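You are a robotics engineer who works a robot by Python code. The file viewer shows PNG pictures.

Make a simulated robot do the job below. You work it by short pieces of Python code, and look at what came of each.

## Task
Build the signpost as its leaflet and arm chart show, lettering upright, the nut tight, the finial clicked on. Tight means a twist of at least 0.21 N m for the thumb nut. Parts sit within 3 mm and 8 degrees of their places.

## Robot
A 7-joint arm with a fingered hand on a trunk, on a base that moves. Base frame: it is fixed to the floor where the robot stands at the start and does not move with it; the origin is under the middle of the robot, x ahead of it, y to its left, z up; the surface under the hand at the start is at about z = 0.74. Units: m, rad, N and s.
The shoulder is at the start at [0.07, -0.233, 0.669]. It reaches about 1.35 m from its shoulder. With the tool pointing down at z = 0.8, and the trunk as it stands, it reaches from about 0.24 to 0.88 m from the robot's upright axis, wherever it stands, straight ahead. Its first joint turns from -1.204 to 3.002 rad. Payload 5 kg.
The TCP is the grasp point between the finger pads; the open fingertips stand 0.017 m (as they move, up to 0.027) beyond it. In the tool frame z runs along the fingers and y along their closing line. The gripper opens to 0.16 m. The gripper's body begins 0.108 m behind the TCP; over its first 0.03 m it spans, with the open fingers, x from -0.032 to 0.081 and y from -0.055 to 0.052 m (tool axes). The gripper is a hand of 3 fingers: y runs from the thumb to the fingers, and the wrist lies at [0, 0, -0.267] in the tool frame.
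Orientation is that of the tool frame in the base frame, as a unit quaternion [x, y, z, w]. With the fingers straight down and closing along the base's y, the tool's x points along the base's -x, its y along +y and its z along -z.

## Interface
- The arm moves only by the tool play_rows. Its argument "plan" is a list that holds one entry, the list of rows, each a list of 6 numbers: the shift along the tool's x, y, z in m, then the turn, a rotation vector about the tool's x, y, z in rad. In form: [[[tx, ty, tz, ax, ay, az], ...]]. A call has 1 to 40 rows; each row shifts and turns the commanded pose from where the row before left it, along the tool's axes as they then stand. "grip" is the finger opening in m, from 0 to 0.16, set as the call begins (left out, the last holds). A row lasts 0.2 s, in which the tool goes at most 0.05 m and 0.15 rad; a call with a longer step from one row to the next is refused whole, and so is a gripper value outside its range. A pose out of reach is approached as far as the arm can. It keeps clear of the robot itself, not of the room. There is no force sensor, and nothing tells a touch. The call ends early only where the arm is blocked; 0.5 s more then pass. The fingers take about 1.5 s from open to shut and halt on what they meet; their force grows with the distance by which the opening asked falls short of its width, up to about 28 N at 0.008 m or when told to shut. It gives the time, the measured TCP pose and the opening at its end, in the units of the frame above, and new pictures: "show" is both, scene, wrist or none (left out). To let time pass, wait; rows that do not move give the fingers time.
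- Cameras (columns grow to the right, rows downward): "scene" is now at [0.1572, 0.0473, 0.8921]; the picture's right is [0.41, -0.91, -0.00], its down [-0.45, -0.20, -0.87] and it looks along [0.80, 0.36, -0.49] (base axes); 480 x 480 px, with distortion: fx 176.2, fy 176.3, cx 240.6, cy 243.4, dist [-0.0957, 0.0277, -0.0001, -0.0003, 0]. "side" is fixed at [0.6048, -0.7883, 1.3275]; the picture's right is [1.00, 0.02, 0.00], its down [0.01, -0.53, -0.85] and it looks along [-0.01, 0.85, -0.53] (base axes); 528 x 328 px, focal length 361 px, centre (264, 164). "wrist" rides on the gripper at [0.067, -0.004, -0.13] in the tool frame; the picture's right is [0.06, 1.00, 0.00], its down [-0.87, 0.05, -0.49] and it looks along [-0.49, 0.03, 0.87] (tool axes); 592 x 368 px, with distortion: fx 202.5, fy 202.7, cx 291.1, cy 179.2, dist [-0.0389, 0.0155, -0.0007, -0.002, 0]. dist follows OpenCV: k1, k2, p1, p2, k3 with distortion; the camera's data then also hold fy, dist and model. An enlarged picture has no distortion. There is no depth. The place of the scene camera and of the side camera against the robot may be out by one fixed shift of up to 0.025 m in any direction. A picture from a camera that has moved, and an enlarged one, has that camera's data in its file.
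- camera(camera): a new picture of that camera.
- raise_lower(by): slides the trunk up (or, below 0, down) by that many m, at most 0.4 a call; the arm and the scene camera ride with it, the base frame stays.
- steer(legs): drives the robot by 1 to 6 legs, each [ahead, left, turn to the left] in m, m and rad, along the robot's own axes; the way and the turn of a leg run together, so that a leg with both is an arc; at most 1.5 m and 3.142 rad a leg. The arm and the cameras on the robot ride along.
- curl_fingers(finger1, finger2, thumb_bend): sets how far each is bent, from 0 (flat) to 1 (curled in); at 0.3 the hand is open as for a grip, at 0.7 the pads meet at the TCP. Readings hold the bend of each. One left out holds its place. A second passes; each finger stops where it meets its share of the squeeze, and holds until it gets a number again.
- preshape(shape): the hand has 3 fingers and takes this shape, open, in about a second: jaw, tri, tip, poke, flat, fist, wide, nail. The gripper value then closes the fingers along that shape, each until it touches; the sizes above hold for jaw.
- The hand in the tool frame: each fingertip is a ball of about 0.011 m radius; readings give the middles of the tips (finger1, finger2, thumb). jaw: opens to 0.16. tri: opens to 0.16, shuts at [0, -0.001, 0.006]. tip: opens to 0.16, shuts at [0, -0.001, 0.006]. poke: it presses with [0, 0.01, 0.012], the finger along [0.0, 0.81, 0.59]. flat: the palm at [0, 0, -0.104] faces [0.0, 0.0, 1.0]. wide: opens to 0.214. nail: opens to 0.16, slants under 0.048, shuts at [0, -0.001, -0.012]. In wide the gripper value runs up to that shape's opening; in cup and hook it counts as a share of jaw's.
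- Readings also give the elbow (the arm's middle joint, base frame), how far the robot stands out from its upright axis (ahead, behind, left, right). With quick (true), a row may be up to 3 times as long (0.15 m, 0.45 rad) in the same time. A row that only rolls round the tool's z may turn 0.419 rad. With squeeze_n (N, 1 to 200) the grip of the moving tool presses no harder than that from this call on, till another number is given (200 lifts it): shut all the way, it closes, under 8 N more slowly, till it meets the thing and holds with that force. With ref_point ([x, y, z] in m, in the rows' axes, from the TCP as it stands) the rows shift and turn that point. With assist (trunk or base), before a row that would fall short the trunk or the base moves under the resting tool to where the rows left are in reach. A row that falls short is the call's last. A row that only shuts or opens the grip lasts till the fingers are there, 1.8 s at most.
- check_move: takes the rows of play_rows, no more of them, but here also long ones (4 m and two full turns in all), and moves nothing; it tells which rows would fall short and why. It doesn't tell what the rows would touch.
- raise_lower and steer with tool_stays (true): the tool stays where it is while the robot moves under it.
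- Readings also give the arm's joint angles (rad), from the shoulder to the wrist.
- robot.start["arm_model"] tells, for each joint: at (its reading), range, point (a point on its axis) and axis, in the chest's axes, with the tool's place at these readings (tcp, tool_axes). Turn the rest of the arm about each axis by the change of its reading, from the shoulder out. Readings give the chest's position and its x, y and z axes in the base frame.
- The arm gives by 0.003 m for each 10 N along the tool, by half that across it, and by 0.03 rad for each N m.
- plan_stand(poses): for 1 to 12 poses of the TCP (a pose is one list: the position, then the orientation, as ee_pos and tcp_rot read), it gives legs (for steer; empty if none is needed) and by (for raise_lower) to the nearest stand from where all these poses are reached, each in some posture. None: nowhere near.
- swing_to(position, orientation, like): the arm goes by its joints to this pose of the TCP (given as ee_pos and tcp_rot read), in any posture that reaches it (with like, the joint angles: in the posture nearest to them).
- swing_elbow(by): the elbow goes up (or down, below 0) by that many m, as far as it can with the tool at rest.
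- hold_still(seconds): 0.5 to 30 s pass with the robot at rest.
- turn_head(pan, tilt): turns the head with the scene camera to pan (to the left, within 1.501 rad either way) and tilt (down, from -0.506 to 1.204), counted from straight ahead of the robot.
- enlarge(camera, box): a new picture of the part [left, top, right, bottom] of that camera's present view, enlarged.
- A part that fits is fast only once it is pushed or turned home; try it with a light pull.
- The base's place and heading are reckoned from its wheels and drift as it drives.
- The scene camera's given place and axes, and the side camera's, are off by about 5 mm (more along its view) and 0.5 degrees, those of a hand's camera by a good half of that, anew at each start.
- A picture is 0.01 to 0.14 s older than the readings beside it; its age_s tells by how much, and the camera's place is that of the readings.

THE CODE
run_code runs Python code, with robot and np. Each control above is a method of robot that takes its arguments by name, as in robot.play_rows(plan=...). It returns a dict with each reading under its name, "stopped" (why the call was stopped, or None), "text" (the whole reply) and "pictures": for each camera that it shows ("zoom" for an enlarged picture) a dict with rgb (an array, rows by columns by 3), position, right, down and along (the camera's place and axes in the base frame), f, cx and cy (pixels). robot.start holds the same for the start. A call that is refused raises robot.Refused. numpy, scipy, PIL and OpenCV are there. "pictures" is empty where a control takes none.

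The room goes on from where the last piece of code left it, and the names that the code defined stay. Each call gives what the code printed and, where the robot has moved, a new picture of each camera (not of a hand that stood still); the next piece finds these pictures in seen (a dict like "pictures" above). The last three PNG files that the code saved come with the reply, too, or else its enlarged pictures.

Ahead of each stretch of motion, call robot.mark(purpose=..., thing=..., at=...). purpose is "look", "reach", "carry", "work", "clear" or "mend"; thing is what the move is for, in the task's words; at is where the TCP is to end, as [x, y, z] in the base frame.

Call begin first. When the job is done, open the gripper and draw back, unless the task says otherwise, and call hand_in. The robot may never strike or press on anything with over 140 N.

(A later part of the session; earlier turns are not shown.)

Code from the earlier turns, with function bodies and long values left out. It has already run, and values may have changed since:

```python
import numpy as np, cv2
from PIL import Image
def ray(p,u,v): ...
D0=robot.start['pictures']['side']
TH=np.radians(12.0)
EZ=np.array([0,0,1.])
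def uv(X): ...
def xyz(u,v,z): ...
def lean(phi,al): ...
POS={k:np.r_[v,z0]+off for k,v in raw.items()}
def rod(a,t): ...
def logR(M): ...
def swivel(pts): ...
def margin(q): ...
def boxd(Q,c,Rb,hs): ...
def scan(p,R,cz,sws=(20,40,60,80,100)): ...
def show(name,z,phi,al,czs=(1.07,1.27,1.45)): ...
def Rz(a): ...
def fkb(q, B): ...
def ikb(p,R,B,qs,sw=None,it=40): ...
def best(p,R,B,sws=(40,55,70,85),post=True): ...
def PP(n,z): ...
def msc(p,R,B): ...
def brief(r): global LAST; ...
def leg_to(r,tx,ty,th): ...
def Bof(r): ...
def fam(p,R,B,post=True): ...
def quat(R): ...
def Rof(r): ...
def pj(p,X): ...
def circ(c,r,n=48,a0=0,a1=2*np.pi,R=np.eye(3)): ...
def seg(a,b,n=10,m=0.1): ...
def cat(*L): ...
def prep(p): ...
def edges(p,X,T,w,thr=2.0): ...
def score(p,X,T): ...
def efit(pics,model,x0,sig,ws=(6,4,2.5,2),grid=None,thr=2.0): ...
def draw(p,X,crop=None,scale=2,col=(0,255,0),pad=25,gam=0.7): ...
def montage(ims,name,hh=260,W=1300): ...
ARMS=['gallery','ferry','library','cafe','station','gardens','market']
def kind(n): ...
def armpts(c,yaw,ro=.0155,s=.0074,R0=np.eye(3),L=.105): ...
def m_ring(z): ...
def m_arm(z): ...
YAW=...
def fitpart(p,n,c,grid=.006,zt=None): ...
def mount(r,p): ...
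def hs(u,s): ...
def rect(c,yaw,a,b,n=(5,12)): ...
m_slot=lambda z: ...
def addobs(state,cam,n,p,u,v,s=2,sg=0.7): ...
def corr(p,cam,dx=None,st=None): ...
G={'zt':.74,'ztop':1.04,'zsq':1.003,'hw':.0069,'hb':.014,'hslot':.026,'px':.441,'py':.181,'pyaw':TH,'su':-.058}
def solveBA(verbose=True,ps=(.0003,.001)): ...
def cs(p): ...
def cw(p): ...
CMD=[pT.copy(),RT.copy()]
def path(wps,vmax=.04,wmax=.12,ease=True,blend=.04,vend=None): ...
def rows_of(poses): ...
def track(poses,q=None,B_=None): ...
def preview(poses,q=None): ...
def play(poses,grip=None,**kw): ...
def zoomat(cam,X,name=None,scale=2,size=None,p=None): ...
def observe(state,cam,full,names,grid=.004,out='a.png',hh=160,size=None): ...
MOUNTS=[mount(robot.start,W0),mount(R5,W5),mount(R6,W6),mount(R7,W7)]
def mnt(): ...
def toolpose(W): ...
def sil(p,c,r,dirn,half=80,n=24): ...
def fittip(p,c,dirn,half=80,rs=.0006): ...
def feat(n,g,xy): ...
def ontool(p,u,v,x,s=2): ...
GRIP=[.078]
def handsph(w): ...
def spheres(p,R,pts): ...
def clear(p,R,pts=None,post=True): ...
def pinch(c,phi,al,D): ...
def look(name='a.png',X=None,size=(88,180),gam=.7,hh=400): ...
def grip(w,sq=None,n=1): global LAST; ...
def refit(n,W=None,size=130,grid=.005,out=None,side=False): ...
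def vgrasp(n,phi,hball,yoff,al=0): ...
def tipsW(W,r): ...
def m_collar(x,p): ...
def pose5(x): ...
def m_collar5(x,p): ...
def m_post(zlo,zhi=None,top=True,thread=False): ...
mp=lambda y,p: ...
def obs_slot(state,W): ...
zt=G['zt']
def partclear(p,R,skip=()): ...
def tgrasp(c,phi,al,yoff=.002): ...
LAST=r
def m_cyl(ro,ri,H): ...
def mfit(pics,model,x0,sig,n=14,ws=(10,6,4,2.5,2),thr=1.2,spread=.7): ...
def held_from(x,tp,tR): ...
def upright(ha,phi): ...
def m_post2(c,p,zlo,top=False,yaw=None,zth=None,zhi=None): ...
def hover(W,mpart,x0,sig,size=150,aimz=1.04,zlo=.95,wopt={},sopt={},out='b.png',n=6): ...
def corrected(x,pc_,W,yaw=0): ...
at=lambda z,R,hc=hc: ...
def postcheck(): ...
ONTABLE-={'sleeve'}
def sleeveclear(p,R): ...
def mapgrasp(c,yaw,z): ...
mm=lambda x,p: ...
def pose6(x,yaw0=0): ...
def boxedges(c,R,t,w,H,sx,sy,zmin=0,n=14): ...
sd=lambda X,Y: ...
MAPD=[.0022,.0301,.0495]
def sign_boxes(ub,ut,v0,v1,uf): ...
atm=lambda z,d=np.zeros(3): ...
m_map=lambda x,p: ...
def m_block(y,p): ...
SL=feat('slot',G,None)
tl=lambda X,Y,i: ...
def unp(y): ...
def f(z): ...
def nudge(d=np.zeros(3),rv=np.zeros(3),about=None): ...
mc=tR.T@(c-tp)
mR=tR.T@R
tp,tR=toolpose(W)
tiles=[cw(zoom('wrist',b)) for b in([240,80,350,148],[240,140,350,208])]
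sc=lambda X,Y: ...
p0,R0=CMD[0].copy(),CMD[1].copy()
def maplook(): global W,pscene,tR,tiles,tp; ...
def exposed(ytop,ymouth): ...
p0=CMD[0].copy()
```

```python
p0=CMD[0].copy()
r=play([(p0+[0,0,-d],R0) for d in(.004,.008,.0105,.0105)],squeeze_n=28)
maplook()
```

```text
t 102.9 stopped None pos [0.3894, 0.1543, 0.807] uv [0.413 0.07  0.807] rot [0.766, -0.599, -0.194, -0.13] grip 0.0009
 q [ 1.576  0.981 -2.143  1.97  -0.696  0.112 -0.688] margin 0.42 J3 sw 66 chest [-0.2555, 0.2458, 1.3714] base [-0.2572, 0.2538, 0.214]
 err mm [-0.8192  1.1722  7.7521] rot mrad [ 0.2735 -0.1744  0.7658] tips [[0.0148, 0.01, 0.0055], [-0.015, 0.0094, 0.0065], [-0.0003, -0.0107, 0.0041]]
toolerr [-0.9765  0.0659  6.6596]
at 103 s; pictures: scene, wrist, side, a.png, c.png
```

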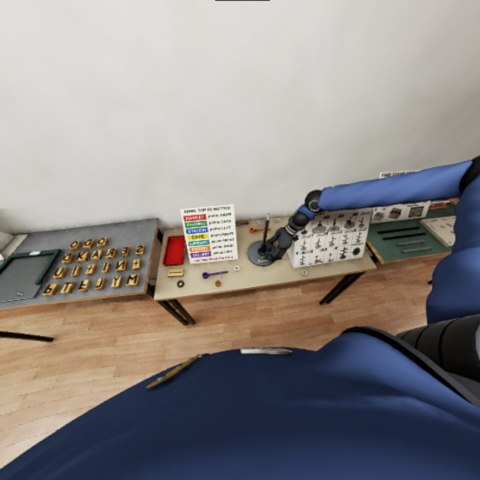

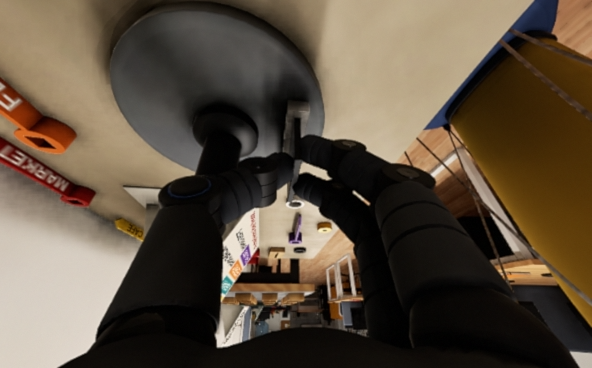

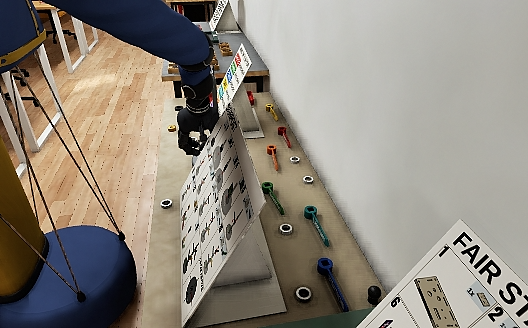

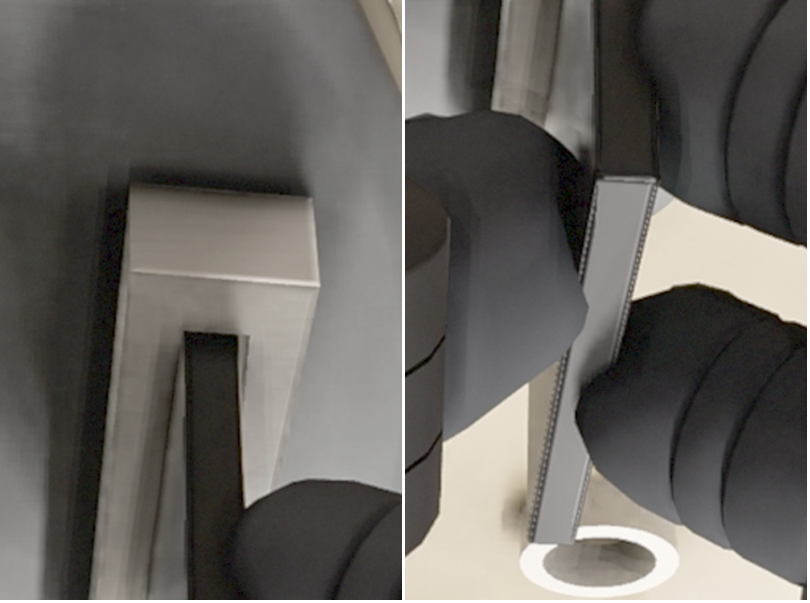

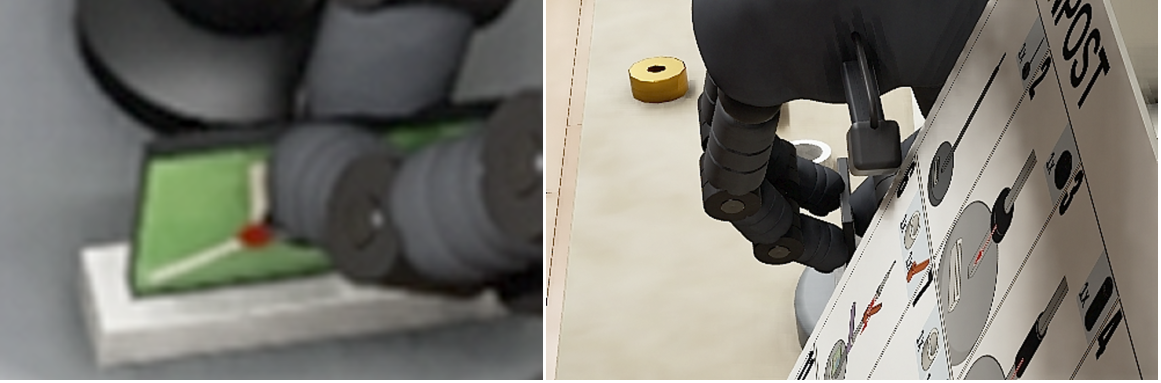

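```python
G['hb']=.0165
ZS={'collar':.756};ZB=.7715+.04   # sleeve top
def pose_at(c,phi,al,hz=.0135,xo=0.): 
    R=lean(phi,al);return np.array(c)+[0,0,hz]-R@[xo,.002,.0055],R
def test(nm,c,phi,al,sws=(50,62,75),seed=None):
    p,R=pose_at(c,phi,al);s=''
    for sw in sws:
        q,e=ikb(p,R,Bof(LAST),[1.7,.7,-2.2,1.8,-.8,.2,0],np.radians(sw));cl=clear(p,R,fkb(q,Bof(LAST))[2]);m=margin(q)
        s+=f" | sw{sw} m{m.min():.2f}(J{m.argmin()+1}) J5 {q[4]:.2f} J6 {q[5]:.2f} J7 {q[6]:.2f} l{cl['leaf']*1e3:.0f} c{cl['chart']*1e3:.0f} w{cl['wall']*1e3:.0f} p{cl['post']*1e3:.0f}"
    print(f'{nm} z{c[2]:.3f} phi{phi} a{al}',s)
GRIP[0]=.03
for phi in(305,315):
    test('post',PP('post',1.05),phi,0);test('post',PP('post',.94),phi,0);test('post',PP('post',.92),phi,28);test('post',PP('post',ZB),phi,28);test('gallery',POS['gallery'],phi-178,0)
for n in ARMS: print(n,np.degrees(YAW[n]-TH)%360,uv(POS[n]))
Image.fromarray(np.zeros((8,8,3),np.uint8)).save('a.png')
```

```text
post z1.050 phi305 a0  | sw50 m0.14(J3) J5 -0.93 J6 0.30 J7 -0.82 l125 c159 w209 p14 | sw62 m0.33(J5) J5 -1.14 J6 0.25 J7 -0.87 l125 c159 w209 p14 | sw75 m0.11(J5) J5 -1.36 J6 0.18 J7 -0.90 l125 c159 w209 p14
post z0.940 phi305 a0  | sw50 m0.13(J3) J5 -0.88 J6 0.14 J7 -0.84 l98 c109 w209 p8 | sw62 m0.35(J3) J5 -1.08 J6 0.09 J7 -0.89 l98 c109 w209 p8 | sw75 m0.17(J5) J5 -1.30 J6 0.02 J7 -0.93 l98 c109 w209 p8
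post z0.920 phi305 a28  | sw50 m0.07(J3) J5 -0.63 J6 0.59 J7 -1.03 l47 c118 w160 p8 | sw62 m0.32(J3) J5 -0.86 J6 0.54 J7 -1.12 l47 c118 w160 p8 | sw75 m0.36(J5) J5 -1.10 J6 0.46 J7 -1.21 l47 c118 w160 p8
post z0.811 phi305 a28  | sw50 m0.12(J3) J5 -0.61 J6 0.51 J7 -1.10 l33 c110 w160 p8 | sw62 m0.37(J3) J5 -0.83 J6 0.45 J7 -1.20 l33 c110 w160 p8 | sw75 m0.40(J5) J5 -1.06 J6 0.36 J7 -1.30 l33 c110 w152 p8
gallery z0.740 phi127 a0  | sw50 m0.23(J3) J5 -0.79 J6 -0.06 J7 2.73 l362 c35 w260 p226 | sw62 m0.35(J7) J5 -0.97 J6 -0.13 J7 2.65 l308 c35 w255 p188 | sw75 m0.31(J5) J5 -1.16 J6 -0.21 J7 2.58 l242 c35 w263 p141
post z1.050 phi315 a0  | sw50 m0.14(J3) J5 -0.93 J6 0.30 J7 -1.00 l122 c158 w198 p14 | sw62 m0.33(J5) J5 -1.14 J6 0.25 J7 -1.04 l122 c158 w198 p14 | sw75 m0.11(J5) J5 -1.36 J6 0.18 J7 -1.08 l122 c158 w198 p14
post z0.940 phi315 a0  | sw50 m0.13(J3) J5 -0.88 J6 0.14 J7 -1.01 l93 c107 w198 p8 | sw62 m0.35(J3) J5 -1.08 J6 0.09 J7 -1.06 l93 c107 w198 p8 | sw75 m0.17(J5) J5 -1.30 J6 0.02 J7 -1.10 l93 c107 w198 p8
post z0.920 phi315 a28  | sw50 m0.10(J3) J5 -0.71 J6 0.65 J7 -1.22 l58 c108 w143 p8 | sw62 m0.34(J3) J5 -0.95 J6 0.58 J7 -1.31 l58 c108 w143 p8 | sw75 m0.28(J5) J5 -1.19 J6 0.49 J7 -1.40 l58 c108 w141 p8
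post z0.811 phi315 a28  | sw50 m0.13(J3) J5 -0.69 J6 0.56 J7 -1.28 l46 c98 w143 p8 | sw62 m0.38(J3) J5 -0.92 J6 0.49 J7 -1.38 l46 c98 w141 p8 | sw75 m0.32(J5) J5 -1.15 J6 0.39 J7 -1.47 l46 c98 w131 p8
gallery z0.740 phi137 a0  | sw50 m0.23(J3) J5 -0.79 J6 -0.06 J7 2.55 l362 c38 w259 p226 | sw62 m0.38(J3) J5 -0.97 J6 -0.13 J7 2.48 l308 c38 w255 p188 | sw75 m0.31(J5) J5 -1.16 J6 -0.21 J7 2.41 l242 c38 w263 p141
gallery 272.1364788522573 [0.3754 0.4037 0.7395]
ferry 265.9077169851272 [0.6453 0.1099 0.7395]
library 272.14860963498506 [ 0.6731 -0.2216  0.7395]
cafe 273.4930001693069 [0.7118 0.4528 0.7395]
station 271.90679360689694 [ 0.6494 -0.3982  0.7395]
gardens 278.34416582154086 [ 0.5881 -0.0967  0.7395]
market 269.54202104237527 [0.7112 0.2363 0.7395]
at 103 s; pictures: a.png
```

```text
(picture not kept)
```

```python
PLACED=[]   # (z bottom, azimuth) of arms on the post
ZTOP=[ZB]
def stackclear(p,R):
    S=spheres(p,R,None);X=S[:,:3];d=np.linalg.norm((X-POS['post'])[:,:2],axis=1);Rp=Rz(G['pyaw'])
    o={'stack':(np.hypot(np.maximum(d-.0155,0),np.maximum(X[:,2]-ZTOP[0],0))-S[:,3]).min(),'map':(boxd(X,np.r_[SL[:2],.7835],Rp,np.array([.002,.03,.025]))-S[:,3]).min()}
    for z,az in PLACED:
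        Ra=Rp@Rz(np.radians(az));o[f'arm{az}@{z:.2f}']=(boxd(X,PP('post',z+.01)+Ra@[.068,0,0],Ra,np.array([.054,.002,.01]))-S[:,3]).min()
    k=min(o,key=o.get);return k,int(o[k]*1000)
def go(ps,skip=(),minc=2,start=0,run=True,ignore=(),**kw):
    o=preview(ps);pc=[partclear(p,R,skip) for p,R in ps];sc_=[stackclear(p,R) for p,R in ps]
    i=int(np.argmin([a[1] for a in pc]));j=int(np.argmin([a[1] for a in sc_[start:]]))+start;print(' parts',pc[i],i,'stack',sc_[j],j)
    worst=min([min(v for k,v in a[2].items() if k not in ignore)*1000 for a in o[start:]]+[pc[i][1]]+([] if 'stack' in ignore else [sc_[j][1]]))
    if worst<minc or not run or max(a[1] for a in o)>1e-3: print('NOT RUN, worst clearance',worst);return None
    return play(ps,**kw)
robot.mark(purpose='clear',thing='map',at=[float(x) for x in CMD[0]+xyz(-.03,0,.06)])
r=play([(CMD[0]+[0,0,.007],CMD[1])]);r=grip(.016,14);GRIP[0]=.016
r=play(path([(CMD[0]+[0,0,.04],CMD[1])],vmax=.025,vend=.025))
GRIP[0]=.043
pg,Rg=pose_at(POS['gallery'],130,0,.0145)
robot.mark(purpose='reach',thing='GALLERY arm',at=[float(x) for x in pg])
wp=[(CMD[0]+xyz(-.05,0,.02),CMD[1]),(xyz(.33,.22,.87),lean(200,6)),(pg+[0,0,.075],Rg),(pg+[0,0,.04],Rg)]
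ps=path(wp,vmax=.04,wmax=.14,blend=.025,vend=.012);r=go(ps,['gallery'],start=1,grip=.043)
if r: W,zs,zw=look('a.png',X=POS['gallery']+[0,0,.02],size=(88,220),hh=360)
```

```text
t 103.5 stopped None pos [0.3896, 0.1551, 0.8075] uv [0.4133 0.0707 0.8075] rot [0.766, -0.599, -0.196, -0.129] grip 0.0008
 q [ 1.595  0.979 -2.159  1.979 -0.695  0.115 -0.677] margin 0.41 J3 sw 66 chest [-0.252, 0.2465, 1.3674] base [-0.2572, 0.2538, 0.214]
 err mm [-0.6192  1.9722  1.2521] rot mrad [1.1389 4.0859 1.6728] tips [[0.0155, 0.0096, 0.0059], [-0.015, 0.0094, 0.0065], [-0.0003, -0.0107, 0.0041]]
grip 0.0161 t 104.6 bend [0.66, 0.66, 0.66] tips [[0.015, 0.018, 0.0058], [-0.0147, 0.0186, 0.0064], [-0.0001, -0.0191, 0.0057]] err [-1.0192  2.1722  1.0521]
t 105.7 stopped None pos [0.3907, 0.1531, 0.8465] uv [0.414  0.0685 0.8465] rot [0.766, -0.599, -0.193, -0.13] grip 0.0166
 q [ 1.653  1.002 -2.147  2.019 -0.737  0.134 -0.648] margin 0.42 J3 sw 67 chest [-0.2547, 0.2447, 1.3702] base [-0.2572, 0.2538, 0.214]
 err mm [ 0.4808 -0.0278  0.2521] rot mrad [-0.9253 -1.7061  0.5061] tips [[0.015, 0.018, 0.0058], [-0.0145, 0.0189, 0.0068], [-0.0002, -0.0201, 0.0049]]
rows 23 margin 0.21 J4 row 8 err 0.0000 {'leaf': (31, 0), 'chart': (52, 22), 'wall': (255, 22), 'post': (10, 0)} end q [ 1.61  0.1  -2.09  1.88 -1.06 -0.12  2.61] sw 66
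 parts ('nut', 40) 22 stack ('map', 39) 1
t 110.6 stopped None pos [0.2803, 0.4715, 0.8] uv [0.3722 0.4029 0.8   ] rot [0.326, 0.945, 0.001, -0.003] grip 0.043
 q [ 1.482  0.166 -1.948  1.869 -1.218 -0.199  2.56 ] margin 0.25 J5 sw 77 chest [-0.2532, 0.2493, 1.3769] base [-0.2572, 0.2538, 0.214]
 err mm [-1.7795  0.1549  0.469 ] rot mrad [ 3.8458  5.0237 -1.1547] tips [[0.0152, 0.0316, 0.0058], [-0.0151, 0.0317, 0.0071], [-0.0003, -0.0332, 0.0048]]
at 111 s; pictures: scene, wrist, side, a.png
```

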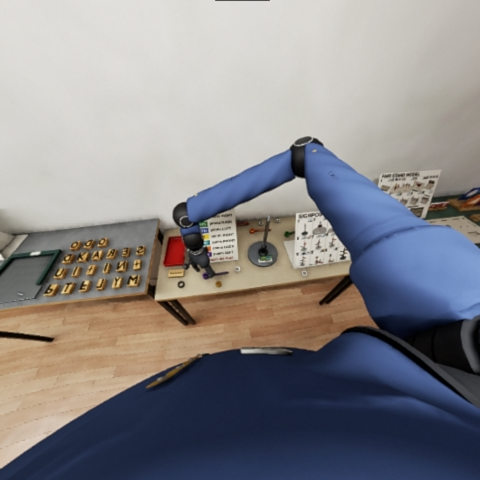

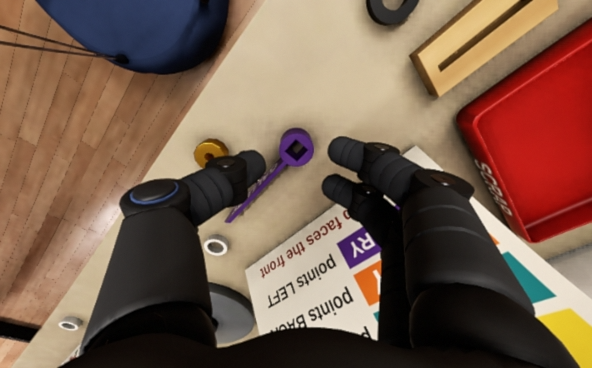

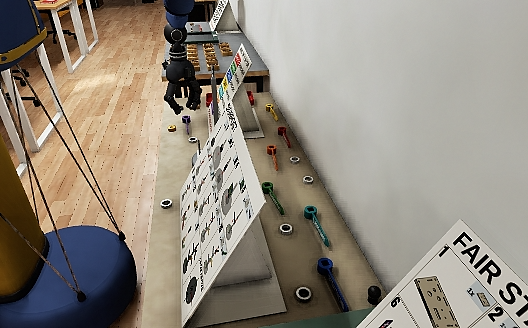

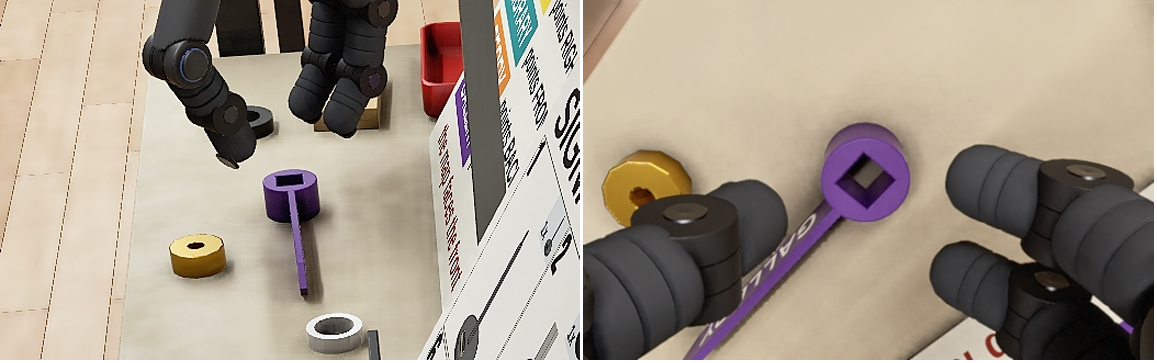

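```python
def pick_arm(n,phi,al=0,sq=12,lift=.035,tz=.7595):
    global W,r,zs,zw
    x,q=refit(n,W,size=130,grid=.004);assert q[1]>.55
    POS[n][:2]=x[:2];YAW[n]=x[2];e=toolpose(W)[0]-CMD[0];print('toolerr',e*1000)
    pg,Rg=pose_at(POS[n],phi,al,tz-.0055-zt);pg=pg-e*[.4,.4,0]
    r=go(path([(pg,Rg)],vmax=.02,vend=.006),[n],minc=0);assert r
    r=grip(0.0,sq)
    robot.mark(purpose='carry',thing=n.upper()+' arm',at=[float(v) for v in PP('post',ZTOP[0]+.015)])
    r=play([(CMD[0]+[0,0,d],CMD[1]) for d in(.005,.017,lift)]);ONTABLE.discard(n)
    W,zs,zw=look('a.png',X=POS[n]+[0,0,.02+lift]+.02*Rz(YAW[n])[:,0],size=(88,220),hh=360)
pick_arm('gallery',130)
```

```text
gallery [ 0.2833  0.4727 -1.3276  0.0155  0.0074] d mm [ 0.  -0.3] (0.1270964610116626, 0.7391304347826086)
toolerr [-0.6522  0.9912  0.4424]
rows 4 margin 0.25 J5 row 0 err 0.0001 {'leaf': (232, 3), 'chart': (32, 3), 'wall': (259, 0), 'post': (134, 3)} end q [ 1.43  0.16 -1.98  1.82 -1.19 -0.24  2.52] sw 77
 parts ('nut', 19) 3 stack ('map', 245) 2
t 111.7 stopped None pos [0.2798, 0.4715, 0.7607] uv [0.3717 0.403  0.7607] rot [0.326, 0.945, 0.0, -0.003] grip 0.043
 q [ 1.429  0.162 -1.974  1.822 -1.189 -0.239  2.519] margin 0.28 J5 sw 77 chest [-0.2532, 0.2493, 1.3769] base [-0.2572, 0.2538, 0.214]
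 err mm [-2.5656  0.8154  1.2   ] rot mrad [ 1.9541  5.6751 -1.1547] tips [[0.0152, 0.0316, 0.0058], [-0.0151, 0.0317, 0.0071], [-0.0003, -0.0332, 0.0048]]
grip 0.0227 t 113.0 bend [0.65, 0.65, 0.64] tips [[0.0153, 0.0206, 0.0056], [-0.0143, 0.0208, 0.0057], [-0.0004, -0.025, 0.0057]] err [-2.1656  1.1154  1.9   ]
t 114.1 stopped None pos [0.2805, 0.4678, 0.7951] uv [0.3716 0.3993 0.7951] rot [0.326, 0.945, -0.001, 0.0] grip 0.0217
 q [ 1.466  0.171 -1.941  1.864 -1.229 -0.213  2.552] margin 0.24 J5 sw 78 chest [-0.2535, 0.2492, 1.3768] base [-0.2572, 0.2538, 0.214]
 err mm [-1.8656 -2.8846  0.6   ] rot mrad [-1.8917  0.6514 -1.1547] tips [[0.0153, 0.0206, 0.0056], [-0.015, 0.0206, 0.0058], [-0.0004, -0.0215, 0.0054]]
at 114 s; pictures: scene, wrist, side, a.png
```

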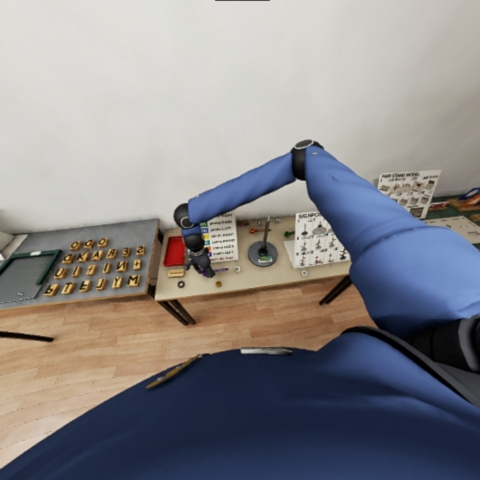

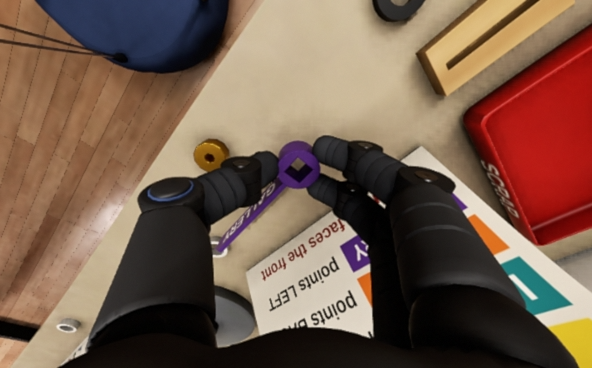

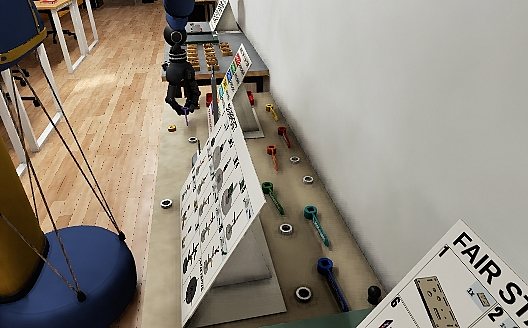

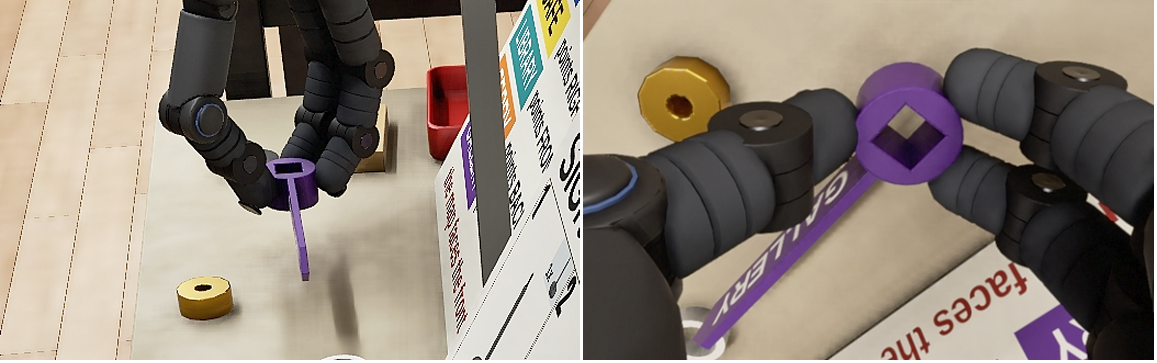

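```python
def make_marm(x0):
    """edges of an arm, foot centre at x[:3]; visible sides are fixed from x0"""
    vis={}
    def m(x,p):
        c,R=pose6(x)
        if id(p) not in vis:
            c0,R0=pose6(x0);d=R0.T@(p['position']-c0);vis[id(p)]=(np.arctan2(d[1],d[0]),np.sign(d[1]))
        a,s=vis[id(p)];f=lambda X,Y,Zz:c+R@np.array([X,Y,Zz])
        L=[armpts(f(0,0,.02),0,.0155,.0074,R,L=.10),circ(c,.0155,14,a-1.1,a+1.1,R),seg(f(.02,s*.002,0),f(.10,s*.002,0),14,0)]
        return cat(*L)
    return m
def heldfit(W,x0,sig=(.002,.002,.002,.05,.05,.03),out='b.png',side=True):
    c,R=pose6(x0);m=make_marm(np.array(x0))
    pics=[cw(zoomat('wrist',c+R@[a,0,.02],p=cw(W),size=130)) for a in(.008,.065)]
    x,q=mfit(pics,m,x0,sig,n=8,ws=(14,8,4,2.5,2));tp,tR=toolpose(W);c,R=pose6(x)
    print('arm',x[:3],'tilt',np.degrees(x[3:5]),'yaw',np.degrees(x[5]-TH),q,'foot in tool',tR.T@(c-tp),'axis',tR.T@R[:,2])
    if out:
        if side: pics=pics+[cs(zoomat('side',c+R@[.04,0,.01],p=cs(D0)))]
        montage([draw(p,m(x,p)[0],True,pad=8,gam=.6) for p in pics],out,hh=330,W=1500)
    return x,tR.T@(c-tp),tR.T@R
tp,tR=toolpose(W);c0=tp+tR@[0,.002,.0205]
x,hc,hR=heldfit(W,[*c0,0,0,YAW['gallery']])
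```

```text
arm [0.2836 0.4698 0.774 ] tilt [-0.6688  0.883 ] yaw -87.12805569648269 (0.38653542003371333, 0.5666666666666667) foot in tool [-0.0012  0.0019  0.0213] axis [-0.0043  0.0154 -0.9999]
at 114 s; pictures: b.png
```

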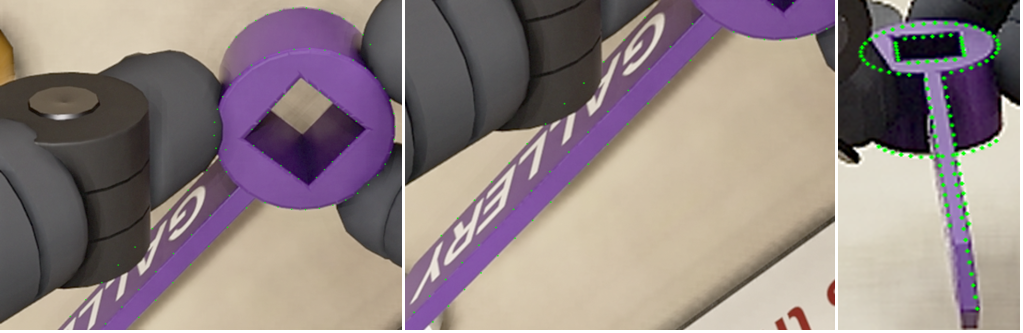

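```python
HELDS=[np.zeros((0,4))]
_sph=spheres
def spheres(p,R,pts):
    S=_sph(p,R,pts);H=HELDS[0]
    return np.vstack([S,np.c_[H[:,:3]@R.T+p,H[:,3]]]) if len(H) else S
def hold_arm(hc,hR): HELDS[0]=np.array([np.r_[hc+hR@[a,0,.01],.0105] for a in(.035,.05,.065,.08,.095,.112)])
hold_arm(hc,hR);GRIP[0]=.024
def armpose(c,az,hc=None,hR=None):
    R=Rz(G['pyaw']+np.radians(az))@hR.T;return np.array(c)-R@hc,R
G['pyaw']=np.radians(11.75)
A=lambda c,az:armpose(c,az,hc,hR)
wp=[A(xyz(.36,.37,.90),290),A(xyz(.37,.27,1.03),350),A(xyz(.43,.14,1.075),410),A(PP('post',1.066),450),A(PP('post',1.051),450)]
ps=path(wp,vmax=.04,wmax=.14,blend=.025,vend=.005)+[wp[-1]];r=go(ps)
if r: W,zs,zw=look('a.png',X=PP('post',1.05),size=(88,220),hh=400)
```

```text
rows 29 margin 0.00 J5 row 24 err 0.0001 {'leaf': (125, 27), 'chart': (66, 0), 'wall': (203, 27), 'post': (13, 27)} end q [ 1.84  0.76 -1.81  2.03 -1.45  0.16 -0.96] sw 80
 parts ('nut', 52) 0 stack ('map', 158) 1
t 120.3 stopped None pos [0.4457, 0.1791, 1.0737] uv [0.4732 0.0825 1.0737] rot [0.936, -0.352, -0.005, 0.007] grip 0.0209
 q [ 2.094  0.686 -2.142  2.058 -1.204  0.258 -0.909] margin 0.26 J5 sw 65 chest [-0.2532, 0.2467, 1.3679] base [-0.2572, 0.2538, 0.214]
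 err mm [-1.2345 -0.7093  1.4268] rot mrad [-0.8146  0.8686 -1.8492] tips [[0.0153, 0.0206, 0.0056], [-0.0151, 0.0194, 0.0066], [-0.0002, -0.0231, 0.0045]]
at 120 s; pictures: scene, wrist, side, a.png
```

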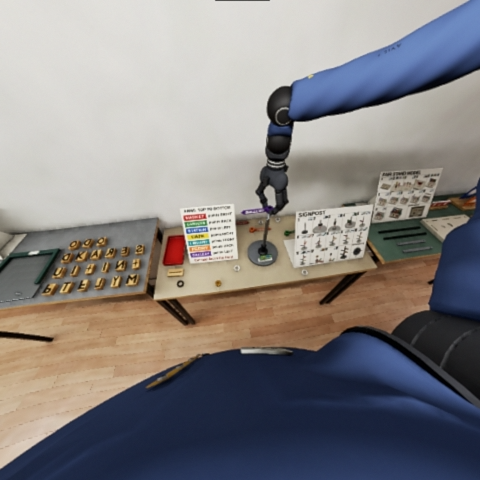

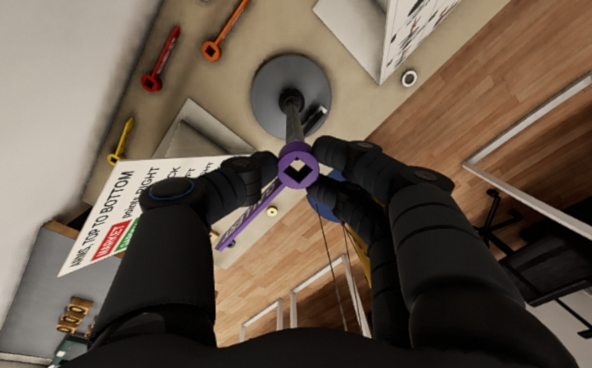

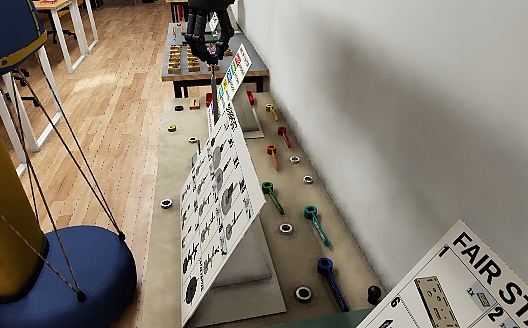

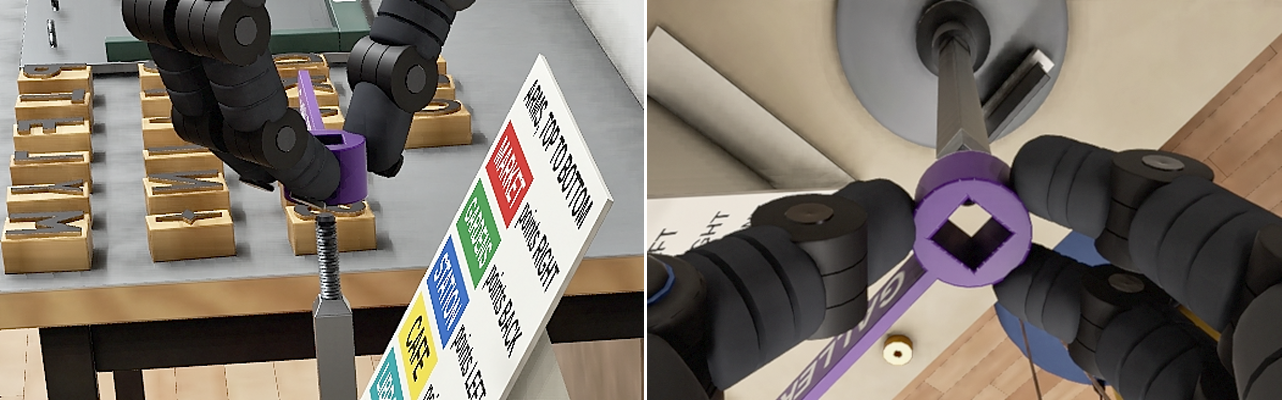

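```python
r=go(path([(CMD[0]+[0,0,-.034],CMD[1])],vmax=.015,vend=.005),minc=0)
def align_arm(out='b.png'):
    global W
    W=robot.camera(camera='wrist')['pictures']['wrist'];MOUNTS.append(mount(LAST,W));tp,tR=toolpose(W)
    c0=tp+tR@hc;R0=tR@hR;yaw=np.arctan2(R0[1,0],R0[0,0]);rv=logR(R0@Rz(-yaw));x0=np.r_[c0,rv[:2],yaw];m=make_marm(x0)
    pics=[cw(zoomat('wrist',c0+R0@[a,0,z],p=cw(W),size=s)) for a,z,s in((0,.018,100),(.065,.02,130))]
    x,q=mfit(pics,m,x0,[.0007,.0007,.0007,.015,.015,.01],n=4,ws=(8,4,2.5,2));c,R=pose6(x)
    mt=lambda y,p:circ([y[0],y[1],y[2]],.003,32)
    y,q2=mfit(pics[:1],mt,[*POS['post'][:2],G['ztop']],[.0012,.0012,.0004],n=6,ws=(5,3,2))
    pw=cw(zoomat('wrist',PP('post',.97),p=cw(W),size=100));ms=lambda b,p:m_post2(np.r_[b[:2],0],p,.86,yaw=b[2],zhi=.985)
    b,q3=mfit([pw],ms,[*y[:2],G['pyaw']],[.001,.001,.01],n=3,ws=(5,3,2))
    mid=c+R@[0,0,.01]
    print('arm foot',c,'tilt',np.degrees(x[3:5]),'yaw',np.degrees(x[5]-G['pyaw']),q,'\n tip',y,q2,'shank',b[:2],np.degrees(b[2]),q3,'\n hub-tip mm',(mid[:2]-y[:2])*1000,'hub-shank',(mid[:2]-b[:2])*1000,'toolerr',(tp-CMD[0])*1000,logR(tR@CMD[1].T)*1000,'ee err',(np.array(LAST['ee_pos'])-CMD[0])*1000)
    montage([draw(pics[0],np.vstack([m(x,pics[0])[0][:60],mt(y,None)[0]]),True,pad=10,gam=.6,scale=2),draw(pics[1],m(x,pics[1])[0],True,pad=8),draw(pw,ms(b,pw)[0],True,pad=10,gam=.5)],out,hh=380,W=1500)
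    return x,y,b,tR.T@(c-tp),tR.T@R
x,y,b,hc,hR=align_arm()
```

```text
rows 4 margin 0.27 J5 row 0 err 0.0001 {'leaf': (113, 3), 'chart': (116, 3), 'wall': (203, 0), 'post': (5, 2)} end q [ 2.04  0.68 -2.16  2.05 -1.17  0.21 -0.91] sw 64
 parts ('ringE', 278) 3 stack ('stack', 205) 3
t 121.4 stopped None pos [0.4446, 0.1792, 1.0386] uv [0.4721 0.0828 1.0386] rot [0.936, -0.352, -0.005, 0.007] grip 0.0209
 q [ 2.044  0.684 -2.152  2.053 -1.182  0.208 -0.909] margin 0.28 J5 sw 65 chest [-0.2529, 0.2468, 1.3679] base [-0.2572, 0.2538, 0.214]
 err mm [-2.3345 -0.6093  0.3268] rot mrad [-0.8146  0.8686 -1.8492] tips [[0.0153, 0.0206, 0.0056], [-0.0151, 0.0194, 0.0066], [-0.0002, -0.0231, 0.0045]]
arm foot [0.4439 0.1794 1.0179] tilt [-0.4512  0.776 ] yaw 89.9019699009363 (0.5416675742367945, 0.4) 
 tip [0.4437 0.1796 1.046 ] (0.1699805412996122, 1.0) shank [0.444  0.1794] 11.003073224512276 (0.22144483063012388, 0.8125) 
 hub-tip mm [ 0.3994 -0.117 ] hub-shank [0.1261 0.0828] toolerr [-0.4493  0.0488  1.2261] [-0.3353 -0.723  -1.6976] ee err [-2.3345 -0.6093  0.3268]
at 121 s; pictures: scene, wrist, side, b.png
```

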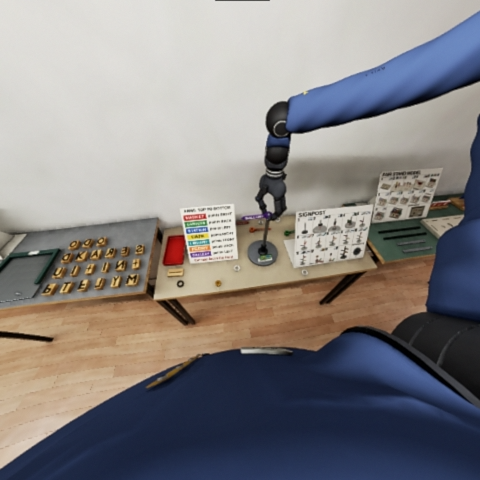

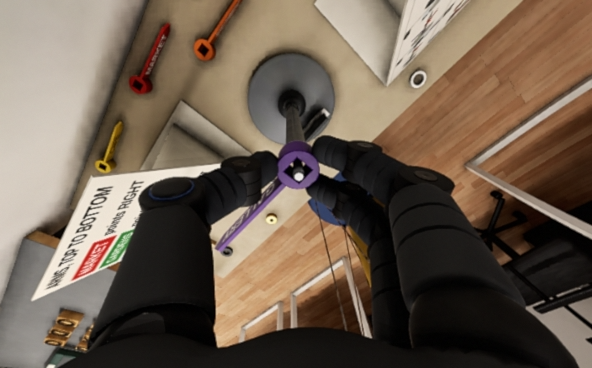

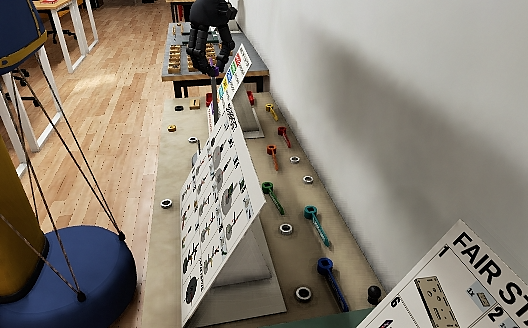

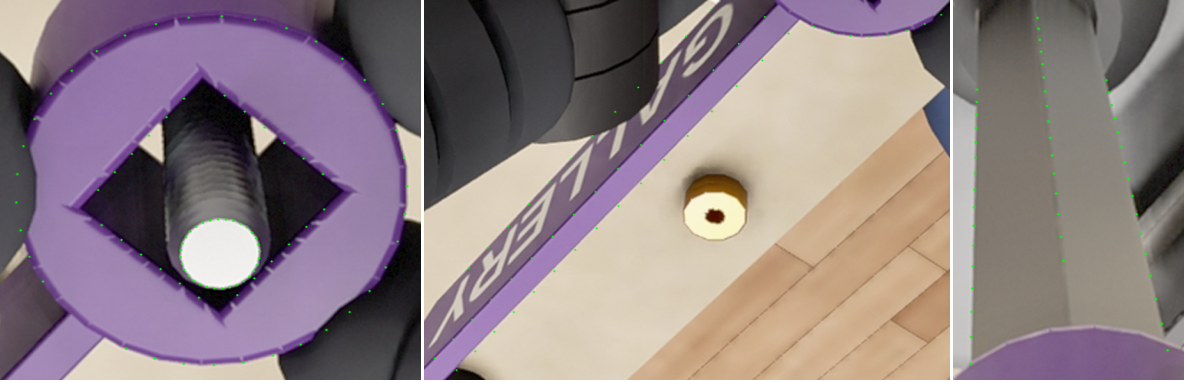

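```python
def thread_arm(x,y,az,zfoot):
    c,Rq=pose6(x);dR=Rz(G['pyaw']+np.radians(az))@Rq.T;R=dR@CMD[1]
    mid=hc+hR@[0,0,.01];m0=CMD[0]+CMD[1]@mid;d=y[:2]-(c+Rq@[0,0,.01])[:2]
    ax=m0[:2]+d;dz=(c[2]-(y[2]-G['ztop']))-(m0[2]-.01);print('axis',ax,'dz',dz)
    f=lambda z:(np.r_[ax,z+.01-dz]-R@mid,R)
    return [f(1.012),f(1.005),f(.997)]+[f(z) for z in np.linspace(.997,zfoot,max(2,int(np.ceil((.997-zfoot)/.015))+1))[1:]],ax,dz
ps,ax,dz=thread_arm(x,y,90,.955);r=go(ps,minc=-5)
def leanpath(ax,z1,al=28):
    """lean toward the camera side about the grip centre, which stays on the post's axis"""
    R1=CMD[1].copy();g=hc+hR@[0,0,hc[2]-.006];z0_=(CMD[0]+R1@g)[2];l=R1[:,0]*[1,1,0];l/=np.linalg.norm(l);a0=np.arcsin(-R1[2,0])
    Rf=lambda a:rod(np.cross(EZ,l),a)@R1;n=7;t=(1-np.cos(np.linspace(0,np.pi,n+1)[1:]))/2*.5+np.linspace(0,1,n+1)[1:]*.5
    return [(np.r_[ax,z0_+(z1-z0_)*k]-Rf((np.radians(al)-a0)*k)@g,Rf((np.radians(al)-a0)*k)) for k in t],g
HELDS[0]=np.zeros((0,4))
ps,g=leanpath(ax,.945);r=go(ps,squeeze_n=4)
W,zs,zw=look('a.png',X=PP('post',.965),size=(110,240),hh=400);postcheck()
```

```text
axis [0.4441 0.1796] dz -0.0002793932524765008
rows 6 margin 0.30 J5 row 0 err 0.0001 {'leaf': (99, 5), 'chart': (87, 5), 'wall': (206, 0), 'post': (4, 0)} end q [ 1.96  0.68 -2.18  2.04 -1.12  0.11 -0.92] sw 64
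 parts ('ringE', 220) 5 stack ('stack', 144) 5
t 123.1 stopped None pos [0.4451, 0.1805, 0.9779] uv [0.4729 0.084  0.9779] rot [0.936, -0.352, 0.001, 0.0] grip 0.0208
 q [ 1.957  0.681 -2.182  2.046 -1.122  0.099 -0.913] margin 0.34 J5 sw 64 chest [-0.2522, 0.2476, 1.3702] base [-0.2572, 0.2538, 0.214]
 err mm [-1.2778  0.661   1.0242] rot mrad [ 0.2185 -1.7319 -3.5542] tips [[0.0153, 0.0206, 0.0056], [-0.0145, 0.0202, 0.0056], [-0.0002, -0.0231, 0.0045]]
rows 7 margin 0.36 J5 row 0 err 0.0000 {'leaf': (55, 6), 'chart': (115, 0), 'wall': (155, 6), 'post': (4, 0)} end q [ 1.8   0.81 -2.13  1.82 -0.99  0.53 -1.19] sw 68
 parts ('ferry', 218) 6 stack ('stack', 114) 6
t 124.9 stopped None pos [0.4473, 0.1778, 0.9507] uv [0.4745 0.0809 0.9507] rot [0.909, -0.341, -0.224, -0.085] grip 0.0218
 q [ 1.826  0.81  -2.15   1.822 -0.97   0.524 -1.18 ] margin 0.42 J3 sw 67 chest [-0.253, 0.2467, 1.3702] base [-0.2572, 0.2538, 0.214]
 err mm [-1.0675 -0.3067  1.1188] rot mrad [-1.4325 -5.131  -2.6429] tips [[0.015, 0.0228, 0.0064], [-0.0153, 0.0207, 0.0072], [-0.0002, -0.0231, 0.0045]]
post in side view mm [-0.0999 -0.8845] (1.1882050899391488, 0.4125)
at 125 s; pictures: scene, wrist, side, a.png
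```

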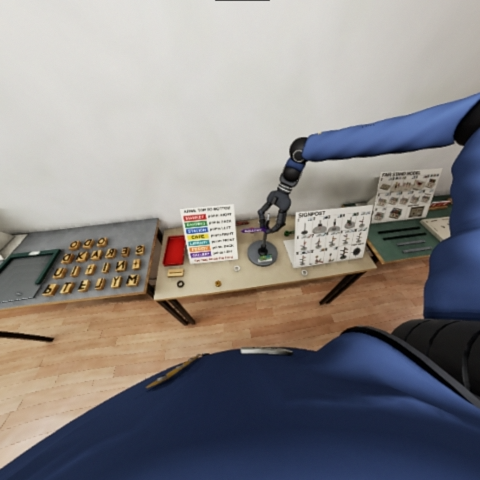

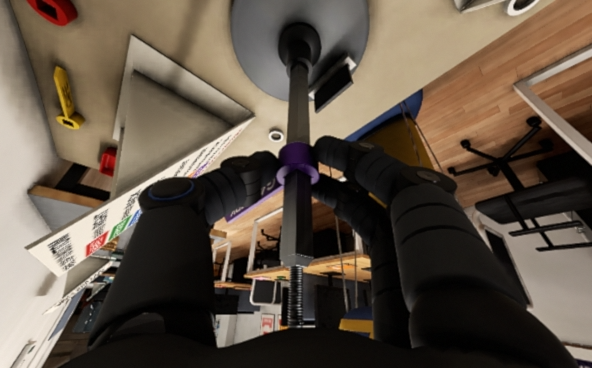

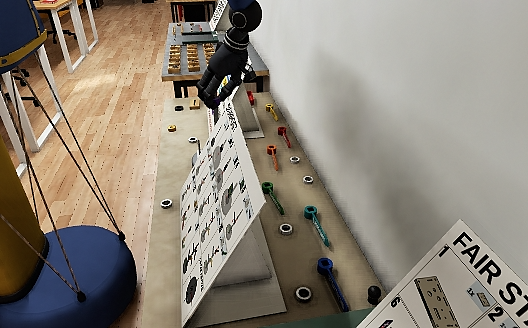

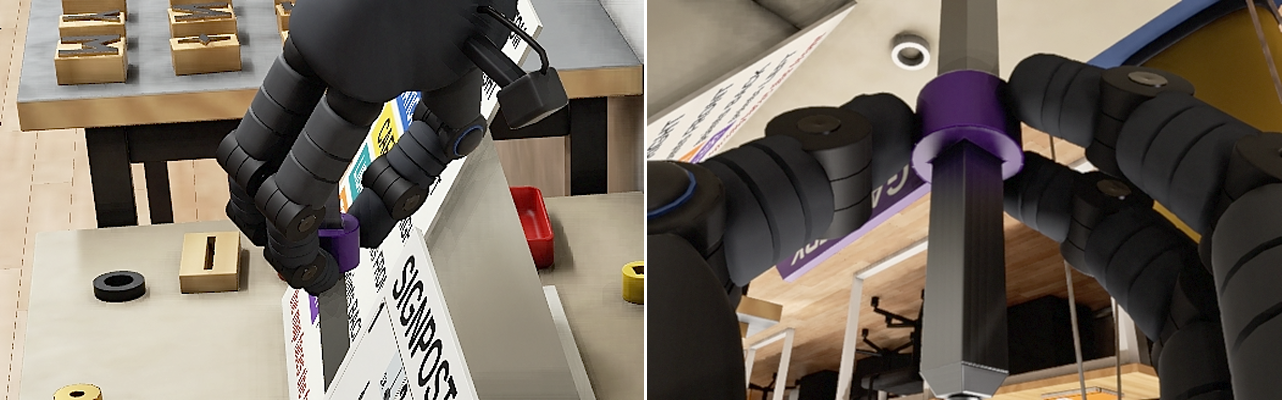

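```python
def lower_to(zg,g,**kw):
    p=CMD[0].copy();p[2]+=zg-(CMD[0]+CMD[1]@g)[2]
    return go(path([(p,CMD[1])],vmax=.022,vend=.004),**kw)
r=lower_to(ZB+.0153-.0015,g,minc=-3)
def stackview(name='a.png',z=None,size=200):
    global W
    W=robot.camera(camera='wrist')['pictures']['wrist'];z=ZTOP[0] if z is None else z
    a=zoomat('wrist',PP('post',z),p=cw(W),size=size);b=zoomat('scene',PP('post',z))
    montage([draw(a,np.zeros((1,3)),gam=.55),draw(b,np.zeros((1,3)),gam=.7)[240:720,240:720]],name,hh=380,W=1500)
stackview()
```

```text
rows 9 margin 0.38 J3 row 8 err 0.0001 {'leaf': (36, 8), 'chart': (108, 6), 'wall': (155, 8), 'post': (4, 0)} end q [ 1.65  0.76 -2.18  1.72 -0.86  0.45 -1.24] sw 63
 parts ('ferry', 133) 8 stack ('stack', 0) 8
t 127.1 stopped None pos [0.4465, 0.1767, 0.8317] uv [0.4735 0.08   0.8317] rot [0.909, -0.341, -0.225, -0.085] grip 0.0213
 q [ 1.67   0.766 -2.189  1.733 -0.862  0.443 -1.237] margin 0.38 J3 sw 63 chest [-0.2528, 0.2457, 1.3684] base [-0.2572, 0.2538, 0.214]
 err mm [-1.8675 -1.4067  1.8188] rot mrad [-0.7526 -3.3126 -2.4734] tips [[0.015, 0.0228, 0.0064], [-0.0146, 0.0197, 0.0075], [0.0004, -0.0232, 0.005]]
at 127 s; pictures: scene, wrist, side, a.png
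```

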